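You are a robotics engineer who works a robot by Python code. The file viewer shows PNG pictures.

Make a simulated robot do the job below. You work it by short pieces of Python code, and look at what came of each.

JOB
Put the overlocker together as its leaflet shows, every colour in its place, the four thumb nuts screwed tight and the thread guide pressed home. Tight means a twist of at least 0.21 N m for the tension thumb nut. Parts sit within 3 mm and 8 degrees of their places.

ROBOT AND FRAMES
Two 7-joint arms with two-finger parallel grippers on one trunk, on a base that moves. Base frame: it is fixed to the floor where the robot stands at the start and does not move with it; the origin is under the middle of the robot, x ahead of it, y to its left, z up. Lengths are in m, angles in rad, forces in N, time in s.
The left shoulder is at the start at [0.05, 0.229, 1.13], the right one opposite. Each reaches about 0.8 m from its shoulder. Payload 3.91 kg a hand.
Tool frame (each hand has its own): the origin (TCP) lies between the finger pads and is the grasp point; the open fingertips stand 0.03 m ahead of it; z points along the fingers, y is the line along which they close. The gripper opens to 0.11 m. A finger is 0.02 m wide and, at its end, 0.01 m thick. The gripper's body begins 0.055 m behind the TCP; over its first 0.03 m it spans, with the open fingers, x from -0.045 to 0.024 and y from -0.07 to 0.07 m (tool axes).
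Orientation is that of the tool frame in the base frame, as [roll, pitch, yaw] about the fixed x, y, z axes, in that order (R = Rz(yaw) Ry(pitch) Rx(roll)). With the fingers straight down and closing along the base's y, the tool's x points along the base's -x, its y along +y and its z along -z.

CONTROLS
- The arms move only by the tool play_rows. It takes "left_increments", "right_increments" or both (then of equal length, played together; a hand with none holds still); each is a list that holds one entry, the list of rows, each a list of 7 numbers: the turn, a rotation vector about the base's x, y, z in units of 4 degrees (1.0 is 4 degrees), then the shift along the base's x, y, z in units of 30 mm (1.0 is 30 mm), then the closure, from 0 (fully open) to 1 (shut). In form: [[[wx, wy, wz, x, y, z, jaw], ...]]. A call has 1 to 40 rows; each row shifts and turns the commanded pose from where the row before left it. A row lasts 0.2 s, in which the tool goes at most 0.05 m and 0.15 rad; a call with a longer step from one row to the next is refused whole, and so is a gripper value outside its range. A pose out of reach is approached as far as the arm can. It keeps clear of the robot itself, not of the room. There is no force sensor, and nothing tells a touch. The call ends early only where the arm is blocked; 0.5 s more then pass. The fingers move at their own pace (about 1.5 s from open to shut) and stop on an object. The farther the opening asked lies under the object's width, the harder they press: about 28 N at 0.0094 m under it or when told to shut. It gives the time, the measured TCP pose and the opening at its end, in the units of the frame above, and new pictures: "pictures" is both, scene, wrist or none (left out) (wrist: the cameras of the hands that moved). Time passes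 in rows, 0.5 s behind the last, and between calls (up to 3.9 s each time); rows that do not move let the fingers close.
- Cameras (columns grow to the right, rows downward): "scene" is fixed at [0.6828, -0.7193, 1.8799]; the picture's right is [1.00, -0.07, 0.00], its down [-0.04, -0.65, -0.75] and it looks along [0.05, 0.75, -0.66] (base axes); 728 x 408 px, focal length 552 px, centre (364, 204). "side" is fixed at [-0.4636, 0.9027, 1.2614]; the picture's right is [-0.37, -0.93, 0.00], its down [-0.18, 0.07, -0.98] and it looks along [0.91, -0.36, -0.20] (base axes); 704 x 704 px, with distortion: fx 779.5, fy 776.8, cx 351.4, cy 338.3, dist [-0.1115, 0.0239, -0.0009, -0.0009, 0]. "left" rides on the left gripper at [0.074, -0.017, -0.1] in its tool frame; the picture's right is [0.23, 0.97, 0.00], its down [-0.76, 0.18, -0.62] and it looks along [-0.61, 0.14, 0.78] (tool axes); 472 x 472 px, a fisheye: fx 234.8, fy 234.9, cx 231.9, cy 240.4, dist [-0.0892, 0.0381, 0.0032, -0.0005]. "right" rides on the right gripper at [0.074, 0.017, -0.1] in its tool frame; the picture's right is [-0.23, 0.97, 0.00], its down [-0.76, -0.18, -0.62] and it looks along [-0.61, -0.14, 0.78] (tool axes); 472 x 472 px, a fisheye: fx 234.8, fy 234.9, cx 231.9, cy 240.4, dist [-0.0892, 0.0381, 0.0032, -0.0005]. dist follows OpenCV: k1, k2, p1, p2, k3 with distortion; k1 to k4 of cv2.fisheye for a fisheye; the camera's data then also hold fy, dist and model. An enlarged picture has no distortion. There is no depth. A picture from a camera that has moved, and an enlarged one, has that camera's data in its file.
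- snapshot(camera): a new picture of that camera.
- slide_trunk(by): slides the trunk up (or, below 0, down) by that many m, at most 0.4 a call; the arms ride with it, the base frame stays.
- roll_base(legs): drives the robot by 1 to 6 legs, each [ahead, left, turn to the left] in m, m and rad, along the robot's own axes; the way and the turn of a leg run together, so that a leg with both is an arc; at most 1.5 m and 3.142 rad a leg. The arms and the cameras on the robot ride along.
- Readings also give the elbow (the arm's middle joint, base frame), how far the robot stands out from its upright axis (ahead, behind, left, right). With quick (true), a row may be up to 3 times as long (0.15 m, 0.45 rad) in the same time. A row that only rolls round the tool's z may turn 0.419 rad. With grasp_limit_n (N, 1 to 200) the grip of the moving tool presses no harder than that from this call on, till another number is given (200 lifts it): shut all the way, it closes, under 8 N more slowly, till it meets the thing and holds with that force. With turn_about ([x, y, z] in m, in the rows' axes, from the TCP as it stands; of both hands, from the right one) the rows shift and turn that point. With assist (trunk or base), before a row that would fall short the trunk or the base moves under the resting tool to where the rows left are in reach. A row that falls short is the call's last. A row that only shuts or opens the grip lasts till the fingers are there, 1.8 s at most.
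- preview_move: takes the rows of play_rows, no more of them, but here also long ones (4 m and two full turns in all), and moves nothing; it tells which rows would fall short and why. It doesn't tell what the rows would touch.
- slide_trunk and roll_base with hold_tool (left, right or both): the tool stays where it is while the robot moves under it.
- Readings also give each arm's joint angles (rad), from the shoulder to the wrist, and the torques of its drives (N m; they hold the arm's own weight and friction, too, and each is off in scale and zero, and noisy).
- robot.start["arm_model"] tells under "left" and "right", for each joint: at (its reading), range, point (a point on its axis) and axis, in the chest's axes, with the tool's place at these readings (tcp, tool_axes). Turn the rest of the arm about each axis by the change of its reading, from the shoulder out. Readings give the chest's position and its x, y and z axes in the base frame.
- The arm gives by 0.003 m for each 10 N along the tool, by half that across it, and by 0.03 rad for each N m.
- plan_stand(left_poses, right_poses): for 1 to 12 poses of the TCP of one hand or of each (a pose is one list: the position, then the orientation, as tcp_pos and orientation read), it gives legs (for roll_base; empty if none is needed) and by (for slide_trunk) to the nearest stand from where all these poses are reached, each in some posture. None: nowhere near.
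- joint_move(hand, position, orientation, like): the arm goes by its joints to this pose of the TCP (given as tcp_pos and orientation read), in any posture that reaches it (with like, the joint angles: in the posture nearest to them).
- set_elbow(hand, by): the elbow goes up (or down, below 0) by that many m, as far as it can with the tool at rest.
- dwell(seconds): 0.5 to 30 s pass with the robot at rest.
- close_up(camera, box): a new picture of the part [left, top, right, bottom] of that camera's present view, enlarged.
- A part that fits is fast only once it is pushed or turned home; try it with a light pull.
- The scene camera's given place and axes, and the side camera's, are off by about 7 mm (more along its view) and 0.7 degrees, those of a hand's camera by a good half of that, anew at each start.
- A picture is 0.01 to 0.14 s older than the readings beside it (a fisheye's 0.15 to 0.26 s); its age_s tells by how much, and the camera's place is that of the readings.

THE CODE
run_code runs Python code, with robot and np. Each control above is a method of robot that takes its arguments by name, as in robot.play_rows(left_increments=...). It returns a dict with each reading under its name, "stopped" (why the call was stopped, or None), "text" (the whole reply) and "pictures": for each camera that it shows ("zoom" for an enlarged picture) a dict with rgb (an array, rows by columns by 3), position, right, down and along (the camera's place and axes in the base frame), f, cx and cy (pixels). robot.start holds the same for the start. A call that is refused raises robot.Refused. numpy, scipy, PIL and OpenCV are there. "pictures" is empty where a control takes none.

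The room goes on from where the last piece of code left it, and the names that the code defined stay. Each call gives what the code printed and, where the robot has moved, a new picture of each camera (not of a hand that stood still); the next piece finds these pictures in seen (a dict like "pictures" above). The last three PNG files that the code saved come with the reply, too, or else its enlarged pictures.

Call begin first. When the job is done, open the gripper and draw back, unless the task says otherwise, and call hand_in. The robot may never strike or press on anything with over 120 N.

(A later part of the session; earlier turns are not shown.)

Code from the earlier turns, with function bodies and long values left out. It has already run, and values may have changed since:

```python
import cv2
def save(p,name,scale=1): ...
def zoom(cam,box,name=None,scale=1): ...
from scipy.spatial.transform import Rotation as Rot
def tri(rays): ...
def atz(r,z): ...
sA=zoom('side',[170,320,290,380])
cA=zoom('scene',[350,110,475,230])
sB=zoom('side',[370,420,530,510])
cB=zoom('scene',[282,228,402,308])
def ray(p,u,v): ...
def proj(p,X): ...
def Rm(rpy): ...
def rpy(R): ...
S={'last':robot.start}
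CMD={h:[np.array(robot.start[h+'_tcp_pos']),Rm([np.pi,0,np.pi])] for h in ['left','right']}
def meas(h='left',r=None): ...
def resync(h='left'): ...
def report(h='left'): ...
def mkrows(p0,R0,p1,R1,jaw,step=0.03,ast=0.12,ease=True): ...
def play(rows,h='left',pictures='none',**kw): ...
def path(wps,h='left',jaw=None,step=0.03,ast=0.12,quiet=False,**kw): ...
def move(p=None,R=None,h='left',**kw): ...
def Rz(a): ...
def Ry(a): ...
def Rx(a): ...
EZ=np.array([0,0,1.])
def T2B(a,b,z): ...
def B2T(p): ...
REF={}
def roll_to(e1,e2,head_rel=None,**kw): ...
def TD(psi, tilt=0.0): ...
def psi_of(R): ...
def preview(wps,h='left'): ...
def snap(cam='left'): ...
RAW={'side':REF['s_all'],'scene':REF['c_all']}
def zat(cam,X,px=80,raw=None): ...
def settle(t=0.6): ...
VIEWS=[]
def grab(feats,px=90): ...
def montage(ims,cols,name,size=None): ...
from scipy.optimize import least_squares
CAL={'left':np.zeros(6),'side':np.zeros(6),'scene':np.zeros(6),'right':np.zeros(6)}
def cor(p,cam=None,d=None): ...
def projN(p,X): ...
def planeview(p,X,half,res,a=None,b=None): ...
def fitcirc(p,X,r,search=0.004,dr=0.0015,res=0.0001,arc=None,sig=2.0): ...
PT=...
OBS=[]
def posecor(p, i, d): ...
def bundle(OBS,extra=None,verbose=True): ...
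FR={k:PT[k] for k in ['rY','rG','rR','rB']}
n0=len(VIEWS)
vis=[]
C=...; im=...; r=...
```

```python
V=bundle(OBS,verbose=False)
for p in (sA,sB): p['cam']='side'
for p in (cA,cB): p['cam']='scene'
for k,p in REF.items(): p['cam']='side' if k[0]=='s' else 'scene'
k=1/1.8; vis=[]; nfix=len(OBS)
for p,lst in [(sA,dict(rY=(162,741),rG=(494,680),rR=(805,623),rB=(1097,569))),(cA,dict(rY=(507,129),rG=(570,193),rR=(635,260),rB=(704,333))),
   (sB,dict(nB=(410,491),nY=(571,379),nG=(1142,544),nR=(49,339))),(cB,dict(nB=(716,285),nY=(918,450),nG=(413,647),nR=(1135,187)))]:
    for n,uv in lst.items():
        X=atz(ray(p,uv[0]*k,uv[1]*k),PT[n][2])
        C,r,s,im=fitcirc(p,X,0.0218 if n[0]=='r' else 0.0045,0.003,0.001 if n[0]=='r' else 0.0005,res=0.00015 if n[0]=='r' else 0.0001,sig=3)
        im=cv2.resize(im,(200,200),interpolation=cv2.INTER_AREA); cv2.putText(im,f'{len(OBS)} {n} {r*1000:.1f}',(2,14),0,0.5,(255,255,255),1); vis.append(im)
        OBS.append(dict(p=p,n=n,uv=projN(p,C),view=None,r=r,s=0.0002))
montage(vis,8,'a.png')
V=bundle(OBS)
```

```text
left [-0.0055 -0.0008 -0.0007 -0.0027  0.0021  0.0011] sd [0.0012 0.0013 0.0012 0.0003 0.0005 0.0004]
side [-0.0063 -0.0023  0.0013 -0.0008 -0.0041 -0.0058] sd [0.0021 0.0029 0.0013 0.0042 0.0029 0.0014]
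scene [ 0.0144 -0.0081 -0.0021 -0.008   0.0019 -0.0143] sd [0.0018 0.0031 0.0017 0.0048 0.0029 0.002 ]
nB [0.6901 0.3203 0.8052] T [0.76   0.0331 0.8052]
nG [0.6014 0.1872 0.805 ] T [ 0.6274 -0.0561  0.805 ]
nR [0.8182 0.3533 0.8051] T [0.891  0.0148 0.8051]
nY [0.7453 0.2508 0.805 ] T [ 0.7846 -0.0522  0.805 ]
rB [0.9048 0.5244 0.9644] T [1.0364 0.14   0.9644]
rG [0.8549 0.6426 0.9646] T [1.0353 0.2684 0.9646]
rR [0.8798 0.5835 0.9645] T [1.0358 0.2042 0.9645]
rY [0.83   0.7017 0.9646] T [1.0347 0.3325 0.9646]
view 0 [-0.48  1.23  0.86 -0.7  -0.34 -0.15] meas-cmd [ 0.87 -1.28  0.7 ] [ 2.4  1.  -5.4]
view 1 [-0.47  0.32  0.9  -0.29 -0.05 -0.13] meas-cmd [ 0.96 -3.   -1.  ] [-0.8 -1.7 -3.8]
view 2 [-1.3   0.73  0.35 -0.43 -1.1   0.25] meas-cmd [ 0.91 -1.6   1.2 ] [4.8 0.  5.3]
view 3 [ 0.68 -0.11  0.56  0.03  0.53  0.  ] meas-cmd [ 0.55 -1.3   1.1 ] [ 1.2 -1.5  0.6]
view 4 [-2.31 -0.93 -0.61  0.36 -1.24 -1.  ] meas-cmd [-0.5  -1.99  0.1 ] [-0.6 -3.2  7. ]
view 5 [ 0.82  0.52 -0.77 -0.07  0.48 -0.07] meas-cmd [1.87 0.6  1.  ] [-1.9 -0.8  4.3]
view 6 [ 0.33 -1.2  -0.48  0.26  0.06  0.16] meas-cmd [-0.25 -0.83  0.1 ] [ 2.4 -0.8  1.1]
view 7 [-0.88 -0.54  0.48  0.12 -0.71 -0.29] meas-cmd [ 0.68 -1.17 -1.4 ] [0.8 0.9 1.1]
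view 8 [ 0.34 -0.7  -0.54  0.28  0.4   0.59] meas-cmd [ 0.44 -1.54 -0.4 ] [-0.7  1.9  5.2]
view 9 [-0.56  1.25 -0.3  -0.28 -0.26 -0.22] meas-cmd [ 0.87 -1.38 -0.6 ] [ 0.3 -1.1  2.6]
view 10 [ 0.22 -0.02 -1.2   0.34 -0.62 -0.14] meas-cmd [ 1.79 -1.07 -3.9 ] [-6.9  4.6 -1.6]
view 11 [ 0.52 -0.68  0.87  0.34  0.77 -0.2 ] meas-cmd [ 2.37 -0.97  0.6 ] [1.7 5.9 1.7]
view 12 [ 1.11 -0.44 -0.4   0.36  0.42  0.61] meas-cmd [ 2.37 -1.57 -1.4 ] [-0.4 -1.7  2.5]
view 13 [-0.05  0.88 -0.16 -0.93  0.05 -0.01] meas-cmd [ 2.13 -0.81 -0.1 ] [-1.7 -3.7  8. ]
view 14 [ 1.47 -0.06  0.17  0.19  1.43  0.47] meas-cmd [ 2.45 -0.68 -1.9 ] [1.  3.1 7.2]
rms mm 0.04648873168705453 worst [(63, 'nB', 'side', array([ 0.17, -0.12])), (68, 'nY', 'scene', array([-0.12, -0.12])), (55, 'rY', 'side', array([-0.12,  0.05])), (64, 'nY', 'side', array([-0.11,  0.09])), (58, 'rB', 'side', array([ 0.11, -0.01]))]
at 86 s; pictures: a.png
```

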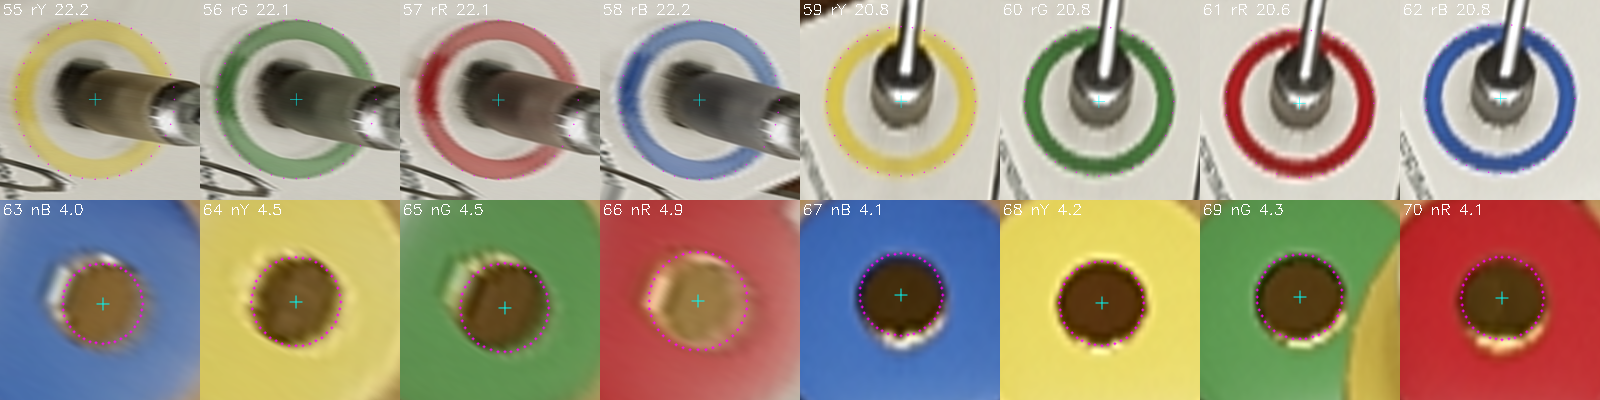

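```python
def elev(p,X,half=0.03,res=0.0001,grid=0.005,marks=()):
    q=cor(p); d=X-q['position']; d[2]=0; d/=np.linalg.norm(d); a=np.cross(d,EZ)
    im,n=planeview(q,X,half,res,a,-EZ); im=im.copy()
    for k in range(-int(half/grid),int(half/grid)+1):
        x=int(round(n+k*grid/res)); cv2.line(im,(x,2*n-(16 if k%2==0 else 8)),(x,2*n),(0,255,255),1)
        if k%2==0: cv2.putText(im,f'{k*grid*1000:.0f}',(x-8,2*n-20),0,0.4,(0,255,255),1)
    for zz in np.arange(np.ceil((X[2]-half)/grid)*grid,X[2]+half,grid):
        y=int(round(n-(zz-X[2])/res)); cv2.line(im,(0,y),(12,y),(0,255,255),1); cv2.putText(im,f'{zz*1000:.0f}',(14,y+4),0,0.4,(0,255,255),1)
        cv2.line(im,(n-3,y),(n+3,y),(255,0,255),1)
    for M in marks:
        r=M-q['position']; t=((X-q['position'])@d)/(r@d); M2=q['position']+t*r-X
        cv2.drawMarker(im,(int(round(n+M2@a/res)),int(round(n-M2[2]/res))),(255,0,0),cv2.MARKER_CROSS,14,1)
    return im
k=1/1.8
def tr2(ps,a,pc,b): return tri([ray(cor(ps),a[0]*k,a[1]*k),ray(cor(pc),b[0]*k,b[1]*k)])
for n,a,b in [('Y',(152,496),(510,62)),('G',(485,442),(572,124)),('R',(798,392),(639,190)),('B',(1092,344),(709,260))]:
    X,e=tr2(sA,a,cA,b); print(n,X,B2T(X),np.round(e,4)); PT['t'+n]=X
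for n,a,b in [('d00',(437,789),(213,146)),('d01',(629,718),(270,267)),('d02',(811,652),(331,395)),('d03',(982,589),(394,530)),('d10',(182,686),(435,82)),('d11',(373,622),(497,200)),('d12',(554,560),(563,324)),('d13',(725,502),(632,455)),
  ('sg1',(156,586),(594,106)),('sk1',(510,444),(788,367)),('sk2',(877,457),(663,565)),('cR',(233,34),(914,10))]:
    X,e=tr2(sB,a,cB,b); print(n,X,B2T(X),np.round(e,4)); PT[n]=X
PT['sg2']=atz(ray(cor(cB),1108*k,345*k),PT['sg1'][2]); print('sg2',B2T(PT['sg2']))
montage([elev(REF['s_disc'],PT['d00']-[0,0,0.005],0.025),elev(REF['s_disc'],PT['nB']-[0,0,0.005],0.025),elev(REF['s_disc'],PT['sk2']-[0,0,0.005],0.025),elev(REF['s_disc'],PT['sg1']-[0,0,0.005],0.025),elev(REF['s_stud'],PT['rG']+[0,0,0.021],0.025),elev(REF['s_stud'],PT['rB']+[0,0,0.021],0.025)],3,'a.png')
```

```text
Y [0.8302 0.7012 1.0049] [1.0348 0.3319 1.0049] [0.0005 0.0005]
G [0.8547 0.6425 1.0051] [1.035  0.2684 1.0051] [0.0003 0.0003]
R [0.8798 0.5836 1.005 ] [1.0358 0.2043 1.005 ] [0.0001 0.0001]
B [0.9046 0.5246 1.0051] [1.0362 0.1403 1.0051] [0.0001 0.0001]
d00 [0.5386 0.3902 0.8031] [0.6466 0.1555 0.8031] [0.0001 0.0001]
d01 [0.5575 0.3374 0.8031] [0.644  0.0995 0.8031] [0.0001 0.0001]
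d02 [0.5766 0.2845 0.8029] [0.6415 0.0433 0.8029] [0.0002 0.0002]
d03 [0.5955 0.2317 0.8028] [ 0.6388 -0.0127  0.8028] [0.0002 0.0002]
d10 [0.6063 0.4143 0.8032] [0.7184 0.152  0.8032] [0. 0.]
d11 [0.6252 0.3616 0.803 ] [0.7159 0.0961 0.803 ] [0. 0.]
d12 [0.6444 0.3087 0.803 ] [0.7134 0.0399 0.803 ] [0.0001 0.0001]
d13 [0.6634 0.2559 0.8029] [ 0.7109 -0.0162  0.8029] [0.0001 0.0001]
sg1 [0.6554 0.3982 0.8055] [0.7577 0.1184 0.8055] [0. 0.]
sk1 [0.7097 0.2855 0.8052] [ 0.765  -0.0065  0.8052] [0.0001 0.0001]
sk2 [0.6712 0.2123 0.8051] [ 0.7014 -0.0595  0.8051] [0.0001 0.0001]
cR [0.7498 0.3374 0.8968] [0.8217 0.0262 0.8968] [0.0003 0.0003]
sg2 [ 0.8526 -0.0399  0.8055]
at 86 s; pictures: a.png
```

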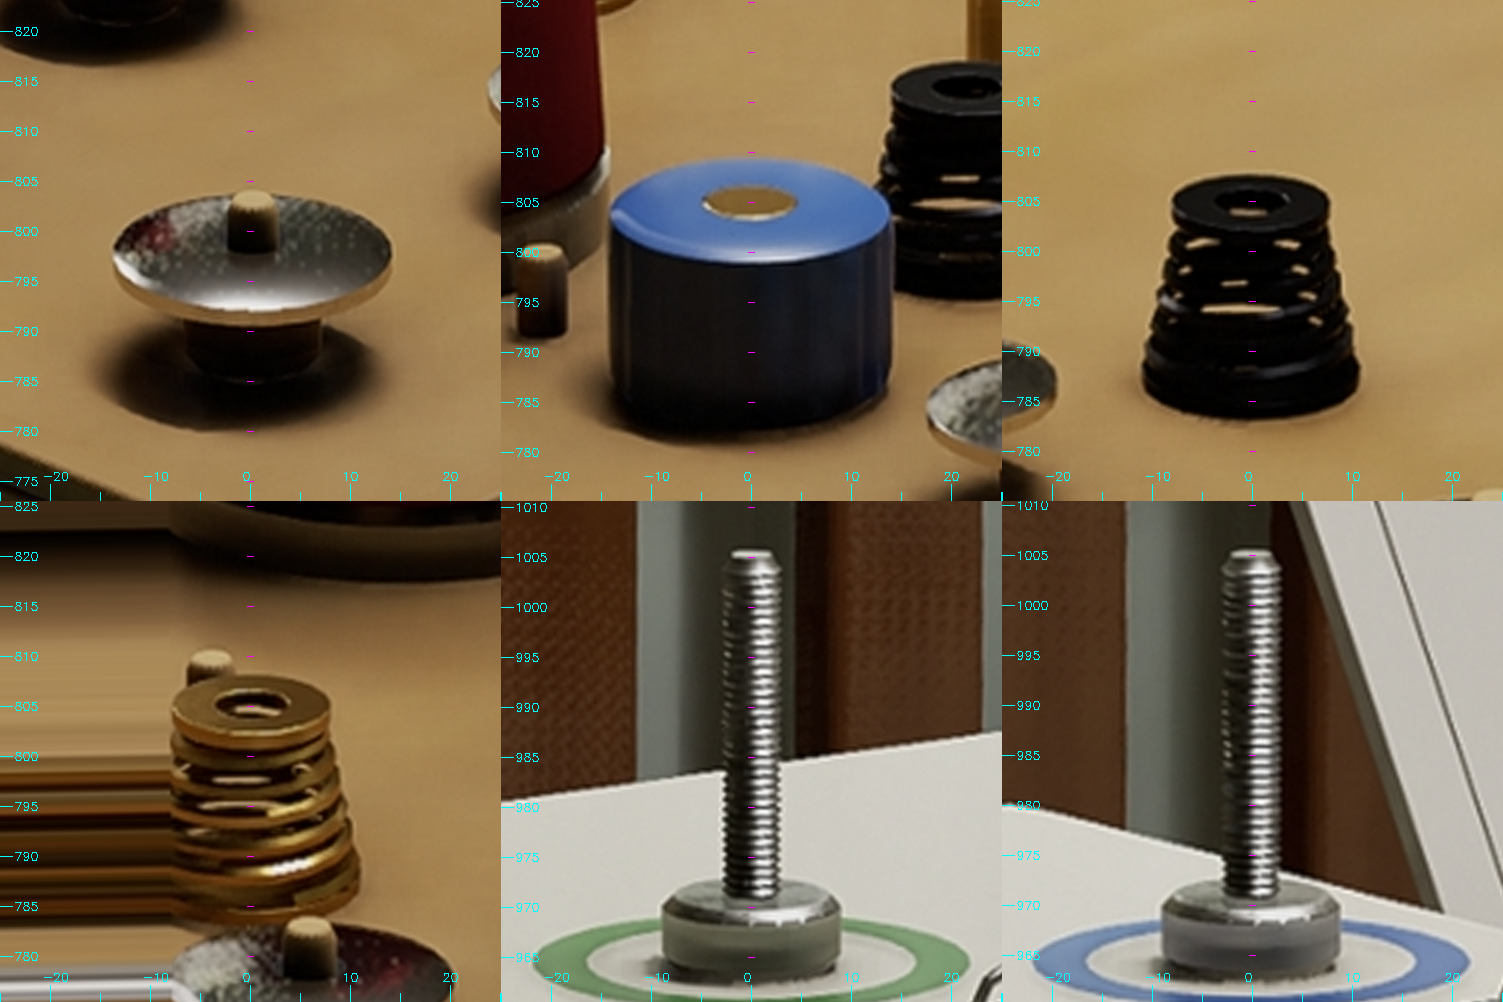

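```python
Ms=[];ts=[]
for v in VIEWS:
    t,R=v['pose'];p=v['raw']; Ms.append(R.T@np.stack([p['right'],p['down'],p['along']],1)); ts.append(R.T@(p['position']-t))
print(np.std(ts,0),np.mean(ts,0),np.std(Ms,0).max())
U,_,Vt=np.linalg.svd(np.mean(Ms,0)); MR=U@Vt; MT=np.mean(ts,0)
def toolcam(p):
    q=dict(p); q['position']=MT; q['right'],q['down'],q['along']=MR.T; return cor(q,'left')
def withpose(p,t,R):
    q=toolcam(p); q['position']=t+R@q['position']
    for k in('right','down','along'): q[k]=R@q[k]
    return q
def jawfor(gap): return float(np.clip(1-gap/0.11,0,1))
def grip(gap=None,jaw=None,n=1,h='left',**kw):
    j=jawfor(gap) if jaw is None else jaw
    r=play([[0,0,0,0,0,0,j]]*n,h,**kw); report(h); return r
grip(0.028)
raw=settle()
def ztool(Xt=(0,0,0.03),px=90):
    raw=dict(RAW['left']); q=toolcam(raw); u,v=proj(q,np.array(Xt,float)); p=zoom('left',[u-px/2,v-px/2,u+px/2,v+px/2]); p['cam']='left'; return p
def mark(p,q,pts,scale=2,col=(255,0,0)):
    im=cv2.resize(p['rgb'] if isinstance(p,dict) else p,None,fx=scale,fy=scale,interpolation=cv2.INTER_CUBIC)
    for X in pts:
        u=projN(q,X)*scale-0.5; cv2.drawMarker(im,(int(round(u[0])),int(round(u[1]))),col,cv2.MARKER_CROSS,12,1)
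    return im
g=S['last']['left_finger_gap']
cs=[np.array([sx*0.01,sy*(g/2+t),0.03]) for sx in(-1,1) for sy in(-1,1) for t in (0,0.01)]+[np.array([sx*0.01,sy*g/2,0.0]) for sx in(-1,1) for sy in(-1,1)]
p=ztool((0,0,0.02),120); save(mark(p,toolcam(p),cs),'a.png'); PF=p
t,R=meas(); tip=t+R@[0,0,0.02]
ps=zat('side',tip,117); pc=zat('scene',tip,121)
W=[t+R@c for c in cs]
save(mark(ps,cor(ps),W,1.5),'b.png'); save(mark(pc,cor(pc),W,2),'c.png')
```

```text
[0.0008 0.0008 0.0008] [ 0.0738 -0.0172 -0.0997] 0.0015158980942913032
t 87.1 left p [0.8698 0.611  1.0582] err mm [ 2.4 -0.7 -1.8] rot err [0.001 0.003 0.007] gap 0.0278 q [ 0.71  2.03 -1.13  1.16  2.04 -1.39  0.77] tq [ 0.25 10.33  4.82 -2.7   0.    0.   -0.16] stop None
at 88 s; pictures: scene, left, side, a.png, b.png, c.png
```

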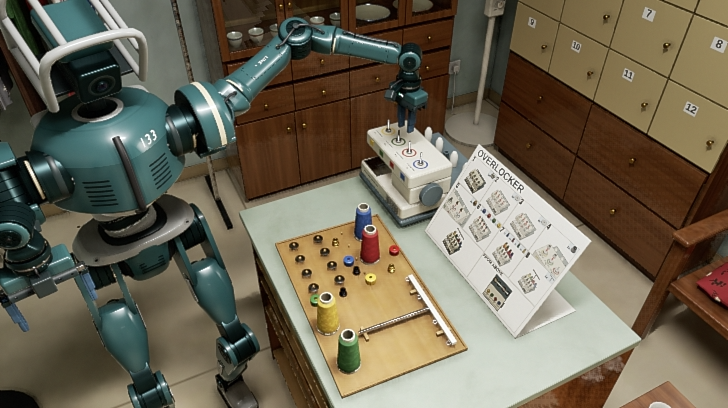

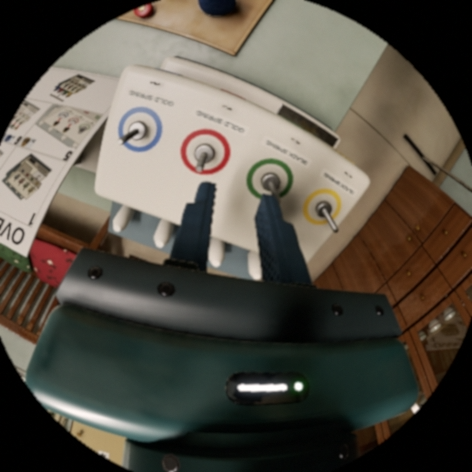

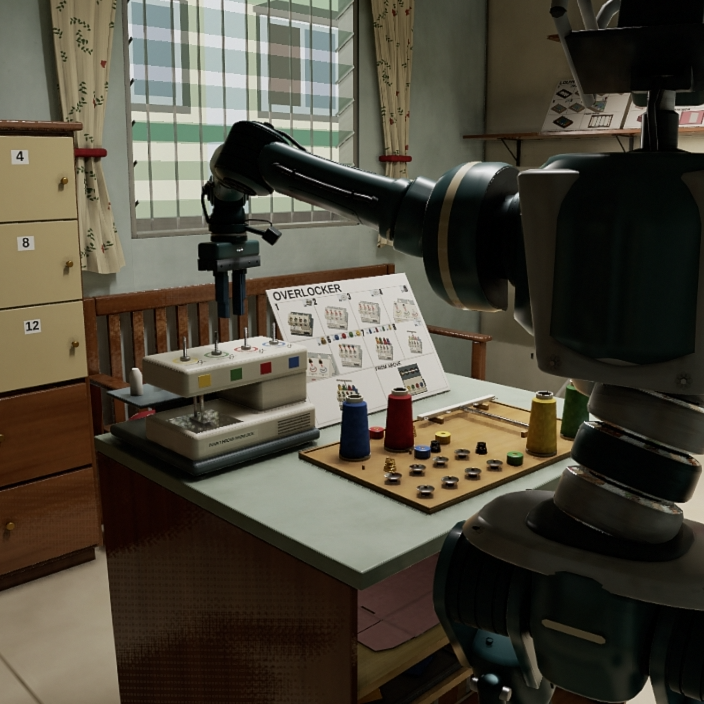

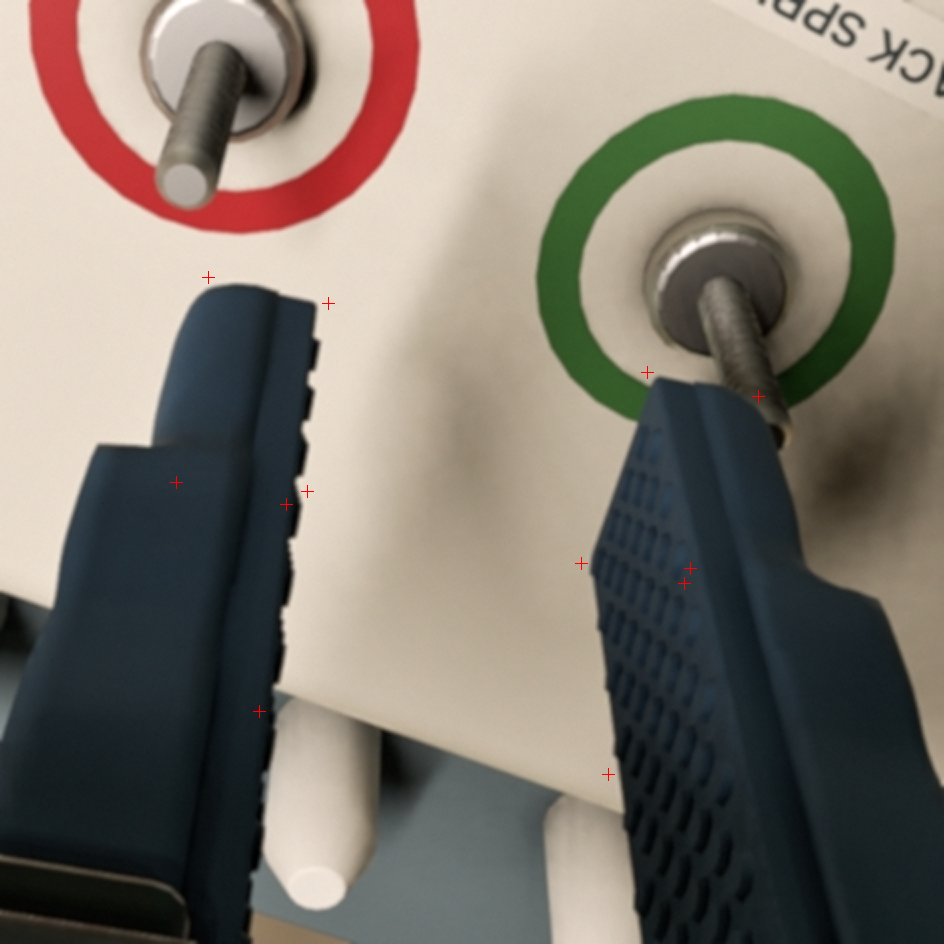

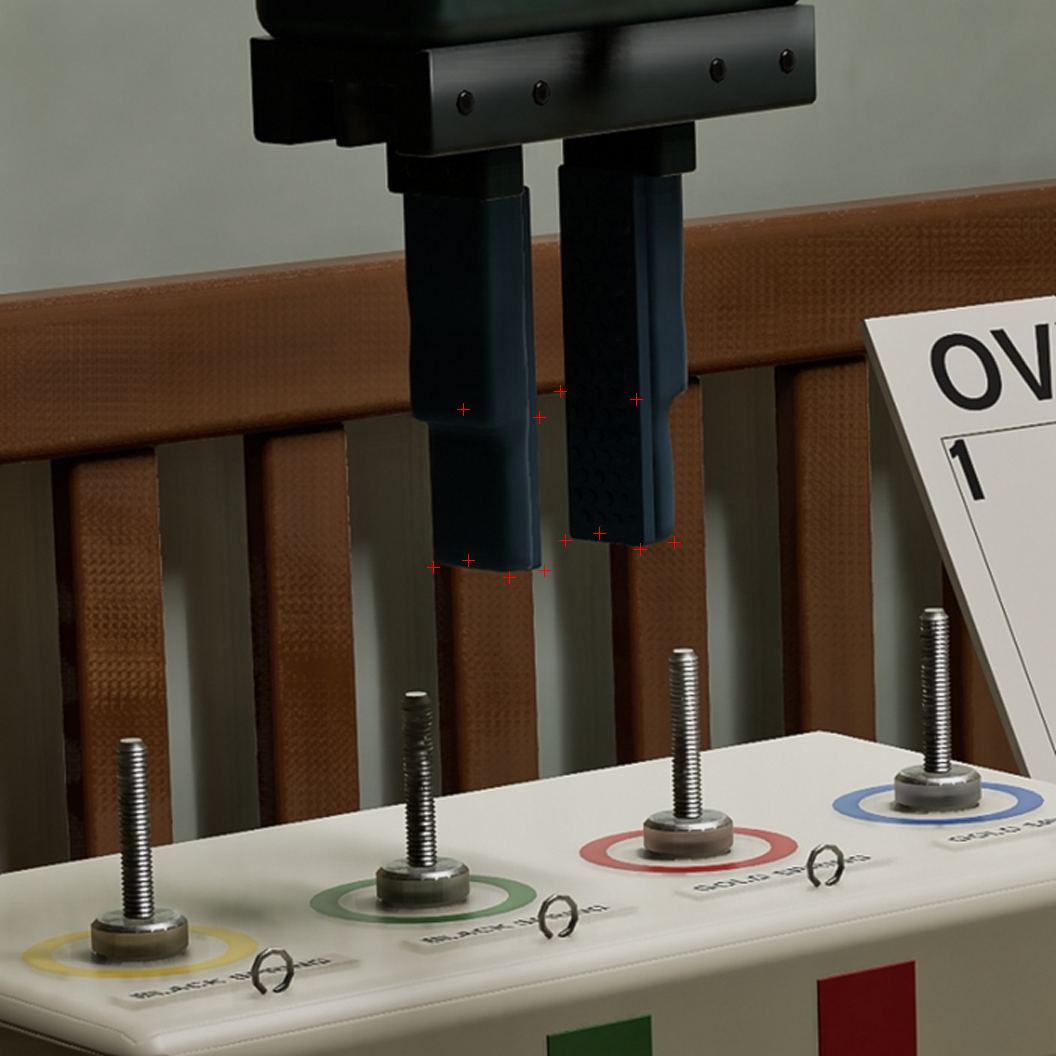

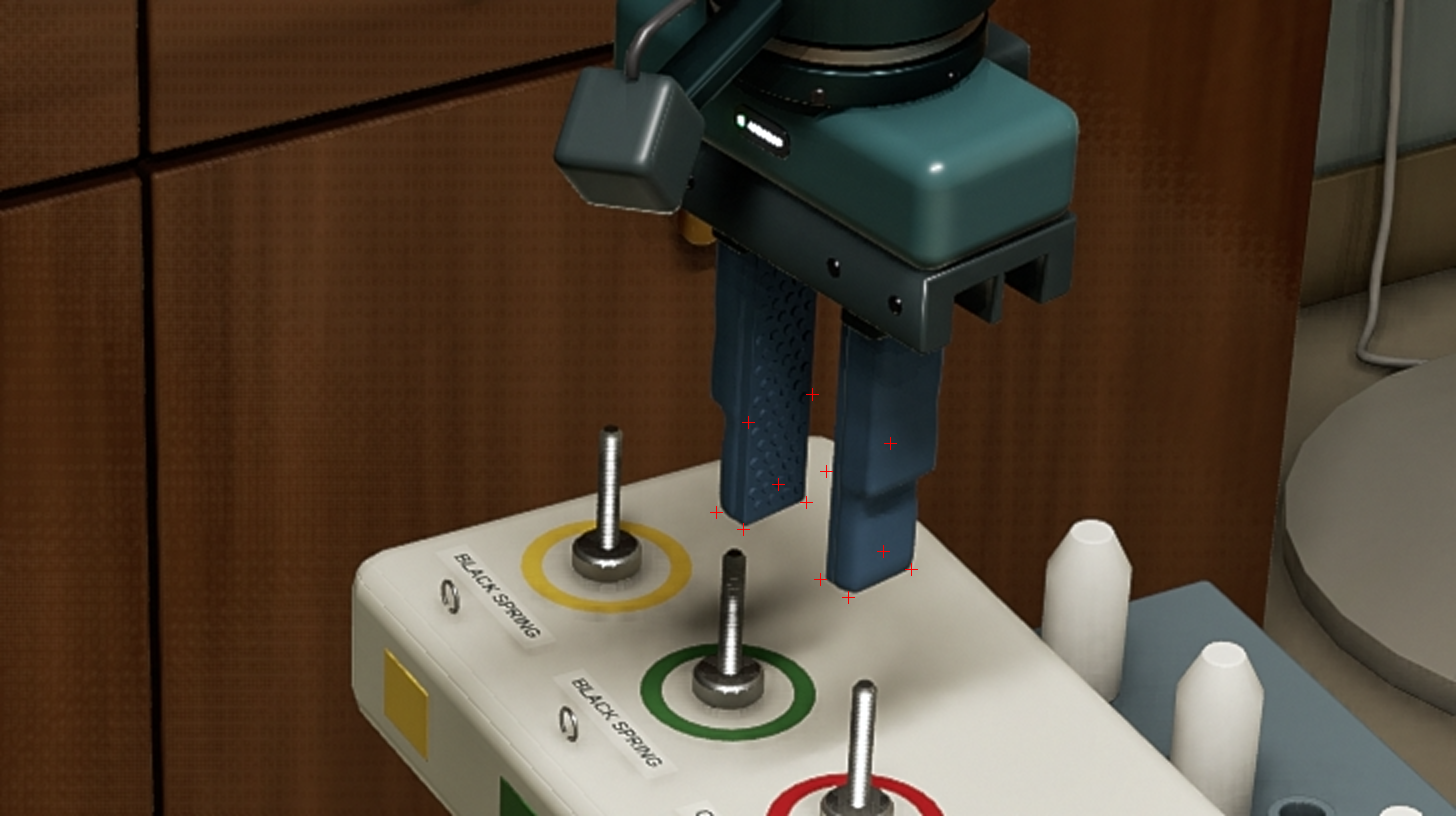

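```python
def pose_from_cam(q):
    tc=toolcam(q); A=np.stack([q['right'],q['down'],q['along']],1); B=np.stack([tc['right'],tc['down'],tc['along']],1)
    R=A@B.T; return q['position']-R@tc['position'],R
for i,v in enumerate(VIEWS):
    p=dict(v['raw']);p['cam']='left'; t0_,R0_=pose_from_cam(cor(p)); t,R=pose_from_cam(posecor(cor(p),i,V[i]))
    z=list(v['z'].values())[0]
    f=lambda tt,RR: (np.round((tt-t)*1000,1),np.round(Rot.from_matrix(RR@R.T).as_rotvec()*1000,0))
    print(i,'pic',*f(t0_,R0_),'meas',*f(*v['pose']),'cmd',*f(*v['cmd']),'zoom-raw',np.round((z['position']-p['position'])*1000,1))
print(MT,MR)
```

```text
0 pic [0.7 0.3 0.1] [ 0. -1. -1.] meas [-0.6  0.5 -0.5] [-2. -3. -2.] cmd [-1.4  1.7 -1.2] [-4. -4.  4.] zoom-raw [0. 0. 0.]
1 pic [0.3 0.  0.1] [ 0. -0. -1.] meas [ 0.2  0.1 -1.3] [-2. -0. -1.] cmd [-0.7  3.1 -0.3] [-1.  2.  3.] zoom-raw [0. 0. 0.]
2 pic [ 0.4  1.1 -0.3] [ 1. -1. -0.] meas [0.2 0.4 0.9] [1. 0. 1.] cmd [-0.7  2.  -0.3] [-4.  0. -4.] zoom-raw [0. 0. 0.]
3 pic [-0.  -0.5 -0. ] [-1.  0. -1.] meas [0.5 0.  0.2] [-2. -1.  1.] cmd [-0.   1.3 -0.9] [-3.  1. -0.] zoom-raw [0. 0. 0.]
4 pic [-0.4  1.2  1. ] [2. 1. 1.] meas [-0.6 -0.1 -0.1] [ 1. -2.  1.] cmd [-0.1  1.9 -0.2] [ 1.  2. -6.] zoom-raw [0. 0. 0.]
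5 pic [ 0.1 -0.5  0.1] [-1. -1.  1.] meas [0.3 0.9 0.3] [-3. -0.  2.] cmd [-1.5  0.3 -0.7] [-1.  0. -3.] zoom-raw [0. 0. 0.]
6 pic [-0.3 -0.1 -0.2] [-0.  1.  0.] meas [-0.7  0.5  0.8] [ 1. -0. -1.] cmd [-0.4  1.3  0.7] [-2.  1. -2.] zoom-raw [0. 0. 0.]
7 pic [-0.1  0.7  0.3] [ 1.  1. -0.] meas [ 0.1 -0.5 -0.5] [ 1.  3. -2.] cmd [-0.6  0.6  0.9] [-0.  2. -3.] zoom-raw [0. 0. 0.]
8 pic [-0.3 -0.4 -0.6] [-0.  1.  1.] meas [-0.3 -0.3  0.6] [-1. -0. -0.] cmd [-0.7  1.2  1. ] [ 0. -2. -5.] zoom-raw [0. 0. 0.]
9 pic [0.3 0.3 0.2] [ 1. -1.  0.] meas [-0.7 -0.8  0.3] [1. 0. 0.] cmd [-1.6  0.6  0.9] [ 1.  1. -2.] zoom-raw [0. 0. 0.]
10 pic [-0.3  0.6  0.1] [-0.  0.  1.] meas [ 0.3  0.2 -0.9] [-0.  2. -0.] cmd [-1.5  1.3  3. ] [ 6. -2.  2.] zoom-raw [0. 0. 0.]
11 pic [-0.3 -0.8  0.2] [-1.  1. -1.] meas [ 0.  -0.1  1.8] [2. 0. 1.] cmd [-2.4  0.9  1.2] [ 0. -6. -0.] zoom-raw [0. 0. 0.]
12 pic [-0.4 -0.4 -0.6] [-1.  0.  0.] meas [ 1.  -0.7 -0.3] [-1. -0. -0.] cmd [-1.4  0.9  1.1] [-1.  1. -3.] zoom-raw [0. 0. 0.]
13 pic [ 0.9 -0.1  0. ] [ 0. -1.  0.] meas [-0.  -0.2 -0.4] [-0. -0.  0.] cmd [-2.2  0.6 -0.3] [ 2.  4. -8.] zoom-raw [0. 0. 0.]
14 pic [-0.2 -1.4 -0.5] [-1.  0. -0.] meas [-0.3  0.3 -1. ] [-2. -1. -0.] cmd [-2.8  1.   0.9] [-3. -4. -7.] zoom-raw [0. 0. 0.]
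[ 0.0738 -0.0172 -0.0997] [[ 0.2269 -0.7617 -0.6068]
 [ 0.9739  0.1777  0.1411]
 [ 0.0003 -0.623   0.7822]]
at 88 s; pictures: none, as the robot has not moved
```

```python
for n,p,uv in [('cB',REF['c_cone'],(322,69)),('cR',REF['c_cone'],(362,202)),('cG',REF['c_low'],(229,118))]:
    PT[n]=atz(ray(cor(p),*uv),0.8968); print(n,B2T(PT[n]))
PT['cY']=atz(ray(cor(cB),511*k,636*k),0.8968); print('cY',B2T(PT['cY']))
montage([elev(REF['s_nut'],PT['cR']-[0,0,0.055],0.065,0.0002,0.01),elev(REF['s_pin'],T2B(1.15,0.34,0.92),0.065,0.0002,0.01)],2,'a.png')
ZT=0.7875
OBJ={}
for n in ['d00','d01','d02','d03','d10','d11','d12','d13']: OBJ[n]=(PT[n][:2].copy(),0.014,0.014,0.803)
for n in ['nB','nY','nG','nR']: OBJ[n]=(PT[n][:2].copy(),0.014,0.014,0.805)
for n in ['sg1','sg2','sk1','sk2']: OBJ[n]=(PT[n][:2].copy(),0.011,0.008,0.805)
for n in ['cB','cR','cG','cY']: OBJ[n]=(PT[n][:2].copy(),0.028,0.020,0.897)
for i,uv in enumerate([(652,40),(718,153),(788,274),(862,401)]):
    X=atz(ray(cor(cB),uv[0]*k,uv[1]*k),0.7955); OBJ[f'peg{i}']=(X[:2].copy(),0.0025,0.0025,0.796); print('peg',B2T(X))
def clearance(tcp,R,gap,skip=(),objs=None):
    # boxes in tool frame: x0,x1,y0,y1,z0,z1
    B={'tip+':(-.01,.01,gap/2,gap/2+.0105,.004,.03),'tip-':(-.01,.01,-gap/2-.0105,-gap/2,.004,.03),'f+':(-.011,.011,gap/2,gap/2+.017,-.055,.004),'f-':(-.011,.011,-gap/2-.017,-gap/2,-.055,.004),
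       'body':(-.045,.024,-.07,.07,-.11,-.055),'cam':(.055,.105,-.04,.005,-.135,-.085)}
    out=[]
    for bn,b in B.items():
        g=np.stack(np.meshgrid(*[np.linspace(b[2*i],b[2*i+1],max(2,int((b[2*i+1]-b[2*i])/0.003)+1)) for i in range(3)],indexing='ij'),-1).reshape(-1,3)
        W=tcp+g@R.T
        for n,(c,r0,r1,zt) in (objs or OBJ).items():
            if n in skip: continue
            rr=r0+(r1-r0)*np.clip((W[:,2]-ZT)/(zt-ZT),0,1)
            dh=np.hypot(W[:,0]-c[0],W[:,1]-c[1])-rr; dv=W[:,2]-zt
            d=np.where((dh>0)&(dv>0),np.hypot(dh,dv),np.maximum(dh,dv)); out.append((round(float(d.min())*1000,1),bn,n))
    return sorted(out)[0]
for n,z,gap in [(n,0.822,0.037) for n in ['d00','d01','d02','d03','d10','d11','d12','d13']]:
    print(n,[(psi,clearance(np.r_[PT[n][:2],z],TD(psi),gap,[n])) for psi in (100,145,190)])
```

```text
cB [0.8455 0.1165 0.8968]
cR [0.8221 0.0274 0.8968]
cG [ 0.6287 -0.2557  0.8968]
cY [ 0.627  -0.1381  0.8968]
peg [0.7898 0.1476 0.7955]
peg [0.7874 0.0923 0.7955]
peg [0.7848 0.0361 0.7955]
peg [ 0.7823 -0.02    0.7955]
d00 [(100, (25.8, 'f+', 'd10')), (145, (13.2, 'tip-', 'd01')), (190, (11.8, 'tip-', 'd01'))]
d01 [(100, (25.8, 'f+', 'd11')), (145, (13.2, 'tip+', 'd00')), (190, (11.8, 'tip+', 'd00'))]
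d02 [(100, (25.8, 'f+', 'd12')), (145, (13.1, 'tip-', 'd03')), (190, (11.8, 'tip-', 'd03'))]
d03 [(100, (16.7, 'tip-', 'nG')), (145, (0.1, 'tip-', 'nG')), (190, (0.6, 'tip-', 'nG'))]
d10 [(100, (19.9, 'tip+', 'sg1')), (145, (13.1, 'tip-', 'd11')), (190, (11.8, 'tip-', 'd11'))]
d11 [(100, (6.5, 'tip+', 'sg1')), (145, (7.3, 'tip+', 'sg1')), (190, (11.8, 'tip+', 'd10'))]
d12 [(100, (2.4, 'tip+', 'nB')), (145, (13.2, 'tip-', 'd13')), (190, (11.9, 'tip-', 'd13'))]
d13 [(100, (15.7, 'tip+', 'sk1')), (145, (3.6, 'tip-', 'sk2')), (190, (3.5, 'tip-', 'sk2'))]
at 88 s; pictures: a.png
```

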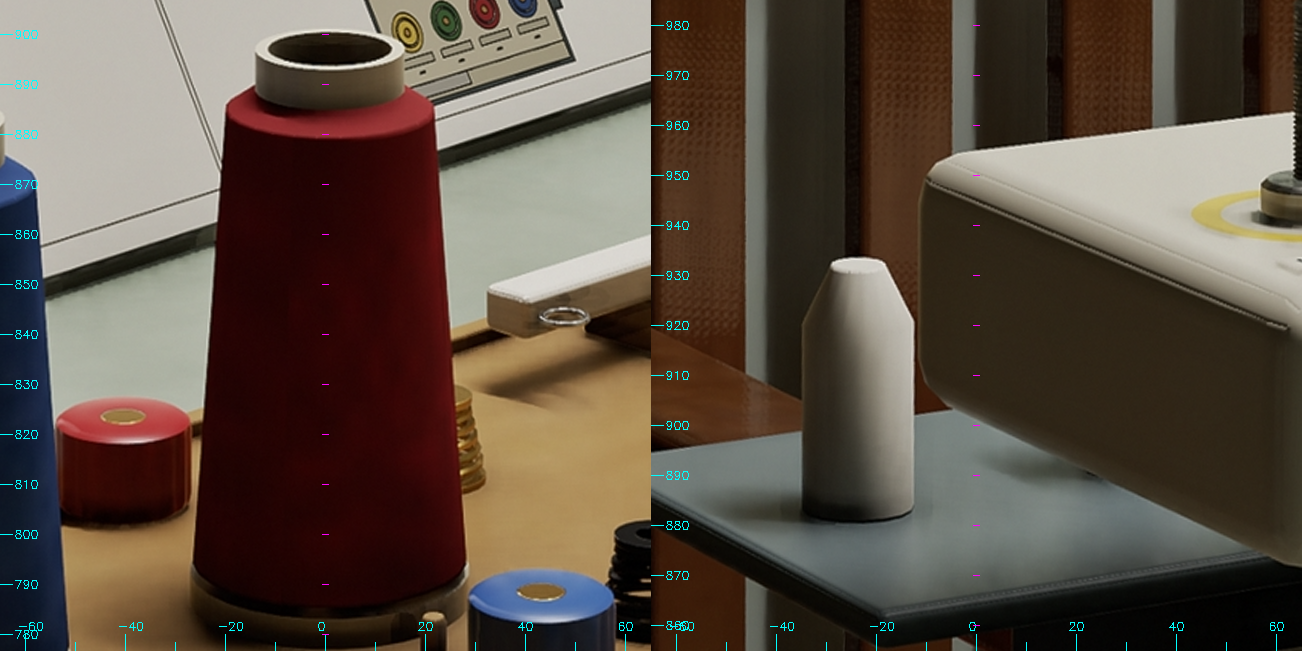

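```python
def estpose():
    raw=dict(RAW['left']);raw['cam']='left'; t1,R1=pose_from_cam(cor(raw)); t2,R2=meas()
    return 0.55*t1+0.45*t2, Rot.from_matrix([R1,R2]).mean(weights=[0.65,0.35]).as_matrix()
def rel(d,R=None,step=0.01,**kw): return move(CMD['left'][0]+np.array(d,float),R,step=step,**kw)
def hand(X,px=80):
    p=zat('left',X,px); t,R=estpose(); return p,withpose(p,t,R),t,R
def seecirc(X,r,search=0.004,dr=0.0006,px=80,**kw):
    p,q,t,R=hand(X,px); C,rr,s,im=fitcirc(q,X,r,search,dr,**kw)
    return C,rr,im,p,t,R
ZSAFE=1.075
def to_tray(xy,psi,z,gap=None):
    p=CMD['left'][0]; j=None if gap is None else jawfor(gap)
    wps=[]
    if B2T(p)[0]>0.93:
        wps+=[(np.r_[p[:2],max(p[2],ZSAFE)],None,0.02),(T2B(0.88,0.2,ZSAFE),None,0.04)]
    elif p[2]<0.96: wps+=[(np.r_[p[:2],0.96],None,0.025)]
    wps+=[(np.r_[xy,0.97],TD(psi),0.04),(np.r_[xy,z],None,0.025)]
    return path(wps,jaw=j)
n='d10'
to_tray(PT[n][:2],145,0.845,0.037); settle()
C,rr,im,p,t,R=seecirc(np.r_[PT[n][:2],0.797],0.014)
print('disc',C,rr,'tool',t,'delta mm',(C-t)[:2]*1000)
montage([im,p['rgb']],2,'a.png',600)
```

```text
t 92.3 left p [0.607  0.4117 0.8436] err mm [ 0.7 -2.6 -1.4] rot err [ 0.006 -0.002  0.007] gap 0.0369 q [ 0.53  1.84 -1.44  2.3   1.07 -0.78  1.47] tq [ 2.19  7.32  3.1   2.07  0.03 -0.04 -0.15] stop None
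disc [0.6063 0.4133 0.797 ] 0.0143 tool [0.608  0.4112 0.8441] delta mm [-1.719   2.0863]
at 93 s; pictures: scene, left, side, a.png
```

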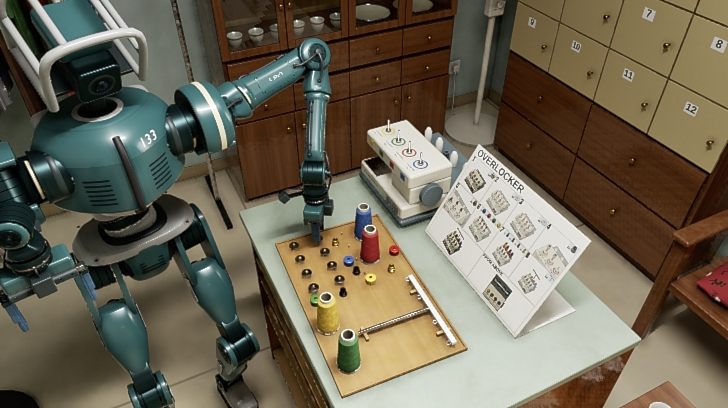

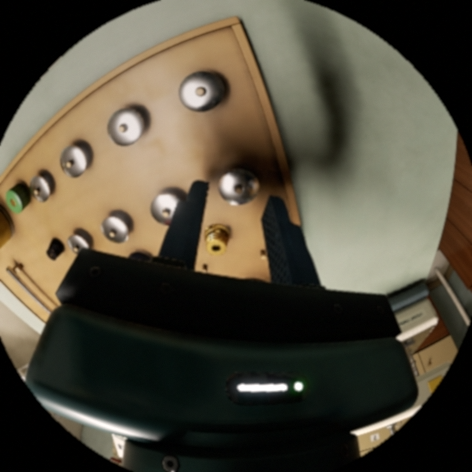

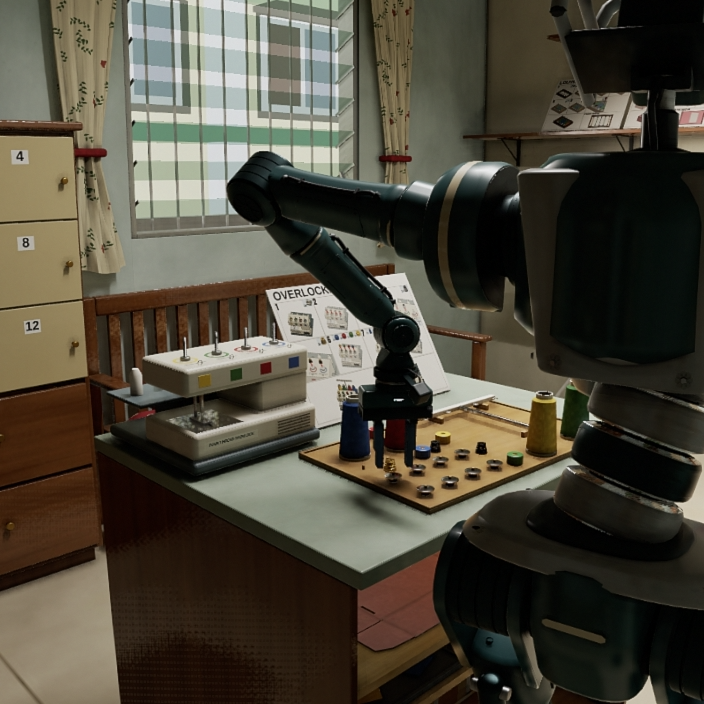

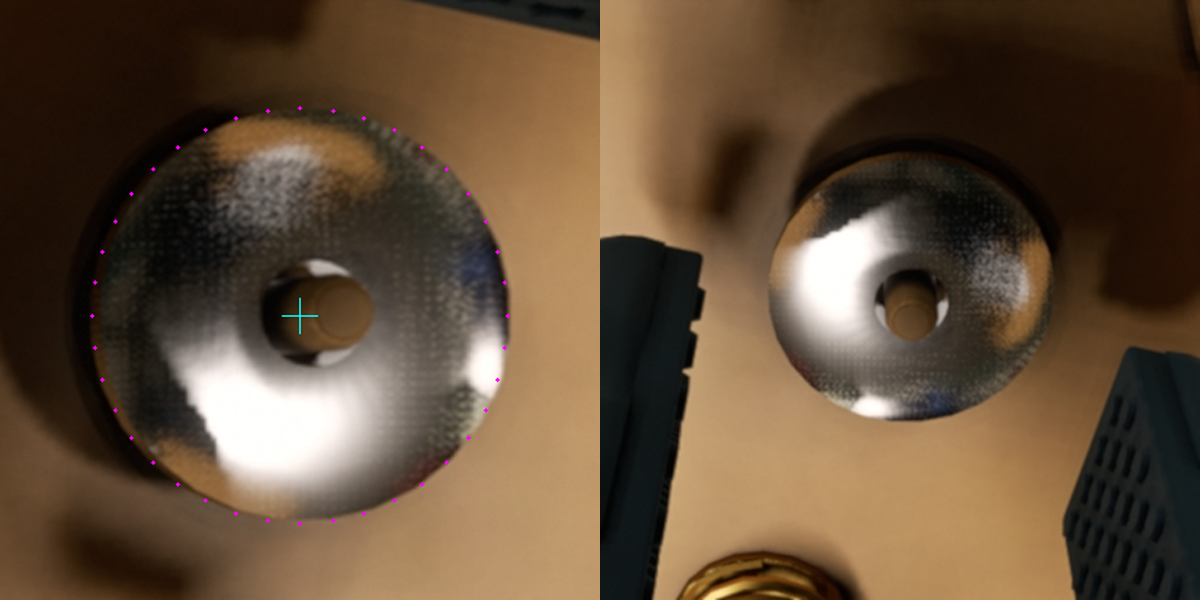

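```python
d=C-t; path([(CMD['left'][0]+[d[0],d[1],-0.004],None,0.01),(CMD['left'][0]+[d[0],d[1],0.822-t[2]],None,0.008)]); settle()
C,rr,im,p,t,R=seecirc(C,0.014,dr=0.0003)
print('disc',C,rr,'tool',t,'in tool frame mm',R.T@(C-t)*1000)
ps=zat('side',C,117)
montage([im,p['rgb'],elev(ps,C,0.03)],3,'a.png',500)
```

```text
t 94.1 left p [0.6074 0.4164 0.8215] err mm [ 2.8 -0.  -1.4] rot err [ 0.006 -0.002  0.009] gap 0.0369 q [ 0.51  1.79 -1.48  2.26  1.   -0.74  1.51] tq [ 1.42  6.74  2.6   1.83 -0.06  0.06 -0.15] stop None
disc [0.6064 0.4141 0.797 ] 0.014218333333333335 tool [0.6078 0.4162 0.8219] in tool frame mm [ 0.9644 -2.5002 24.9307]
at 95 s; pictures: scene, left, side, a.png
```

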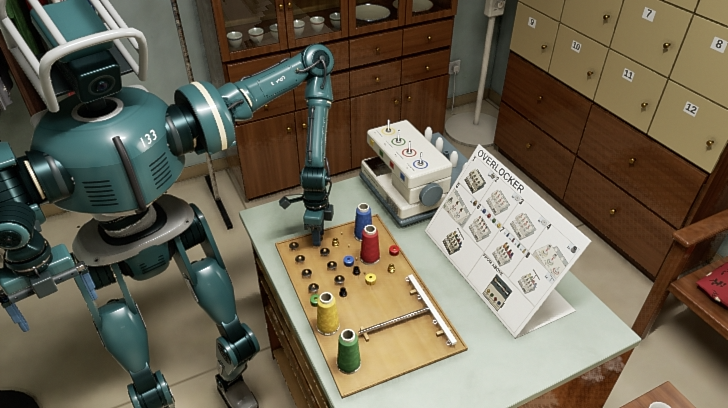

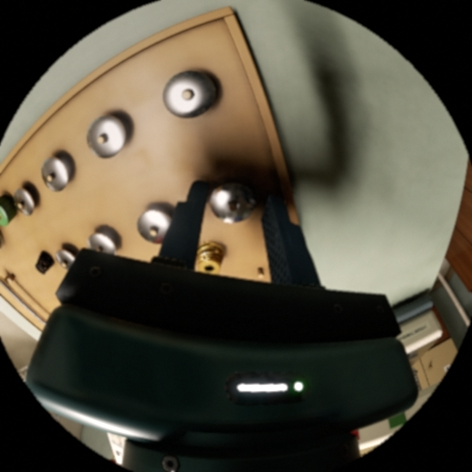

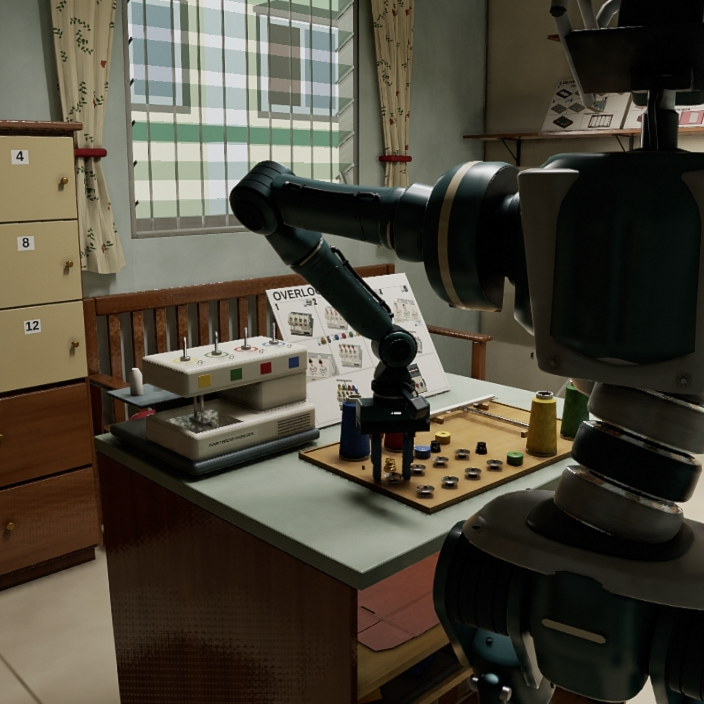

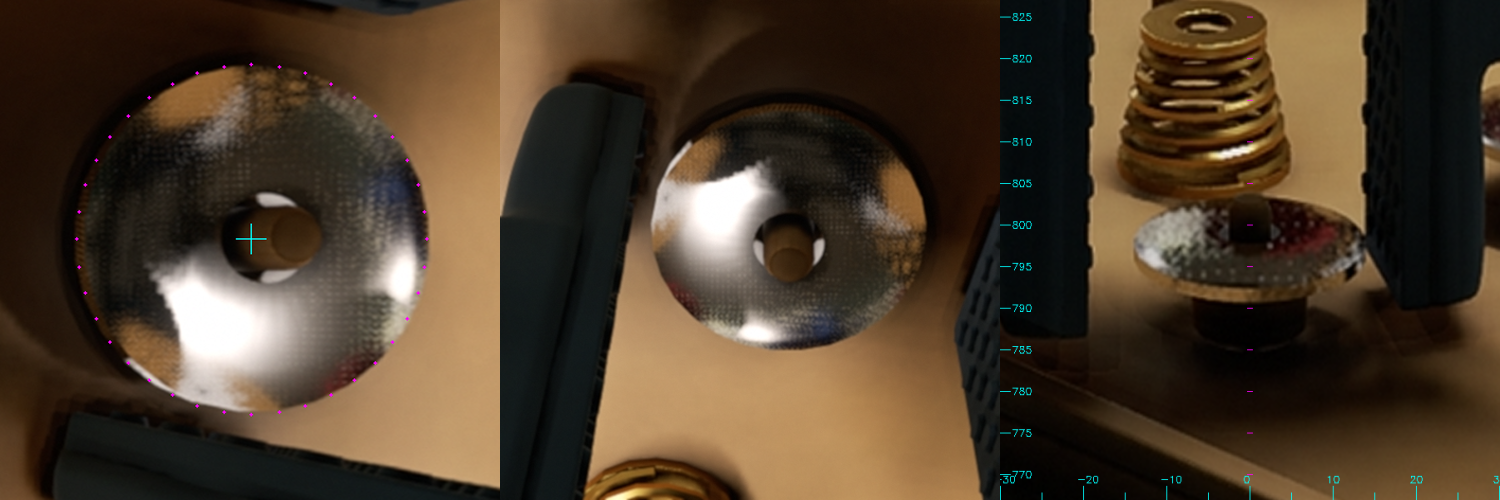

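```python
for it in range(5):
    d=C-(t+R@[0,0,0.025]); print('  corr',np.round(d*1000,2))
    if np.abs(d[:2]).max()<0.0003: break
    rel([d[0],d[1],0]); settle()
    C,rr,im,p,t,R=seecirc(C,0.0142,dr=0.0001,search=0.003)
    print('disc',C,'tool',t,'in tool frame mm',R.T@(C-t)*1000,'chest',S['last']['chest position'])
```

```text
corr [-1.47 -2.24  0.05]
t 95.3 left p [0.6061 0.4136 0.8228] err mm [ 3.  -0.6 -0.1] rot err [ 0.007 -0.002  0.008] gap 0.0369 q [ 0.51  1.78 -1.47  2.26  1.   -0.75  1.52] tq [ 2.23  6.61  2.79  2.19 -0.1  -0.05 -0.12] stop None
disc [0.6068 0.4136 0.797 ] tool [0.6061 0.4135 0.8222] in tool frame mm [-0.5696  0.1583 25.205 ] chest [0.1564, 0.3358, 1.1985]
  corr [ 0.59  0.04 -0.2 ]
t 96.1 left p [0.606  0.4134 0.8228] err mm [ 2.3 -0.8 -0.1] rot err [ 0.005 -0.002  0.009] gap 0.0369 q [ 0.51  1.78 -1.47  2.26  1.   -0.75  1.52] tq [ 1.76  7.29  2.78  2.   -0.01  0.03 -0.17] stop None
disc [0.6068 0.4137 0.797 ] tool [0.6061 0.4136 0.8222] in tool frame mm [-0.5641  0.0898 25.2077] chest [0.1564, 0.3358, 1.1985]
  corr [ 0.57 -0.03 -0.21]
t 97.2 left p [0.6086 0.4129 0.8238] err mm [ 4.3 -1.3  0.9] rot err [ 0.005 -0.002  0.009] gap 0.0369 q [ 0.51  1.78 -1.47  2.26  1.   -0.76  1.52] tq [ 2.34  6.55  2.99  1.7   0.08 -0.08 -0.2 ] stop None
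disc [0.6079 0.4138 0.797 ] tool [0.6079 0.4126 0.8229] in tool frame mm [ 0.2942  1.001  25.8622] chest [0.1564, 0.3358, 1.1985]
  corr [-0.08  1.04 -0.86]
t 98.3 left p [0.6085 0.4134 0.8223] err mm [ 4.3 -1.8 -0.6] rot err [ 0.005 -0.002  0.009] gap 0.0369 q [ 0.51  1.78 -1.47  2.26  1.   -0.75  1.52] tq [ 1.36  7.52  2.54  1.93  0.02  0.11 -0.21] stop None
disc [0.608  0.4138 0.797 ] tool [0.6083 0.4139 0.8226] in tool frame mm [ 0.2979 -0.3535 25.6381] chest [0.1564, 0.3358, 1.1985]
  corr [-0.36 -0.28 -0.64]
t 99.4 left p [0.6064 0.4131 0.822 ] err mm [ 2.6 -1.9 -0.9] rot err [ 0.005 -0.002  0.009] gap 0.0369 q [ 0.51  1.78 -1.47  2.26  1.   -0.75  1.52] tq [ 1.4   7.14  2.57  2.19 -0.08  0.   -0.13] stop None
disc [0.6069 0.4138 0.797 ] tool [0.6067 0.414  0.8215] in tool frame mm [-0.2139 -0.3048 24.5356] chest [0.1564, 0.3358, 1.1985]
at 100 s; pictures: scene, side, 210_zoom.png, 214_zoom.png, 218_zoom.png
```

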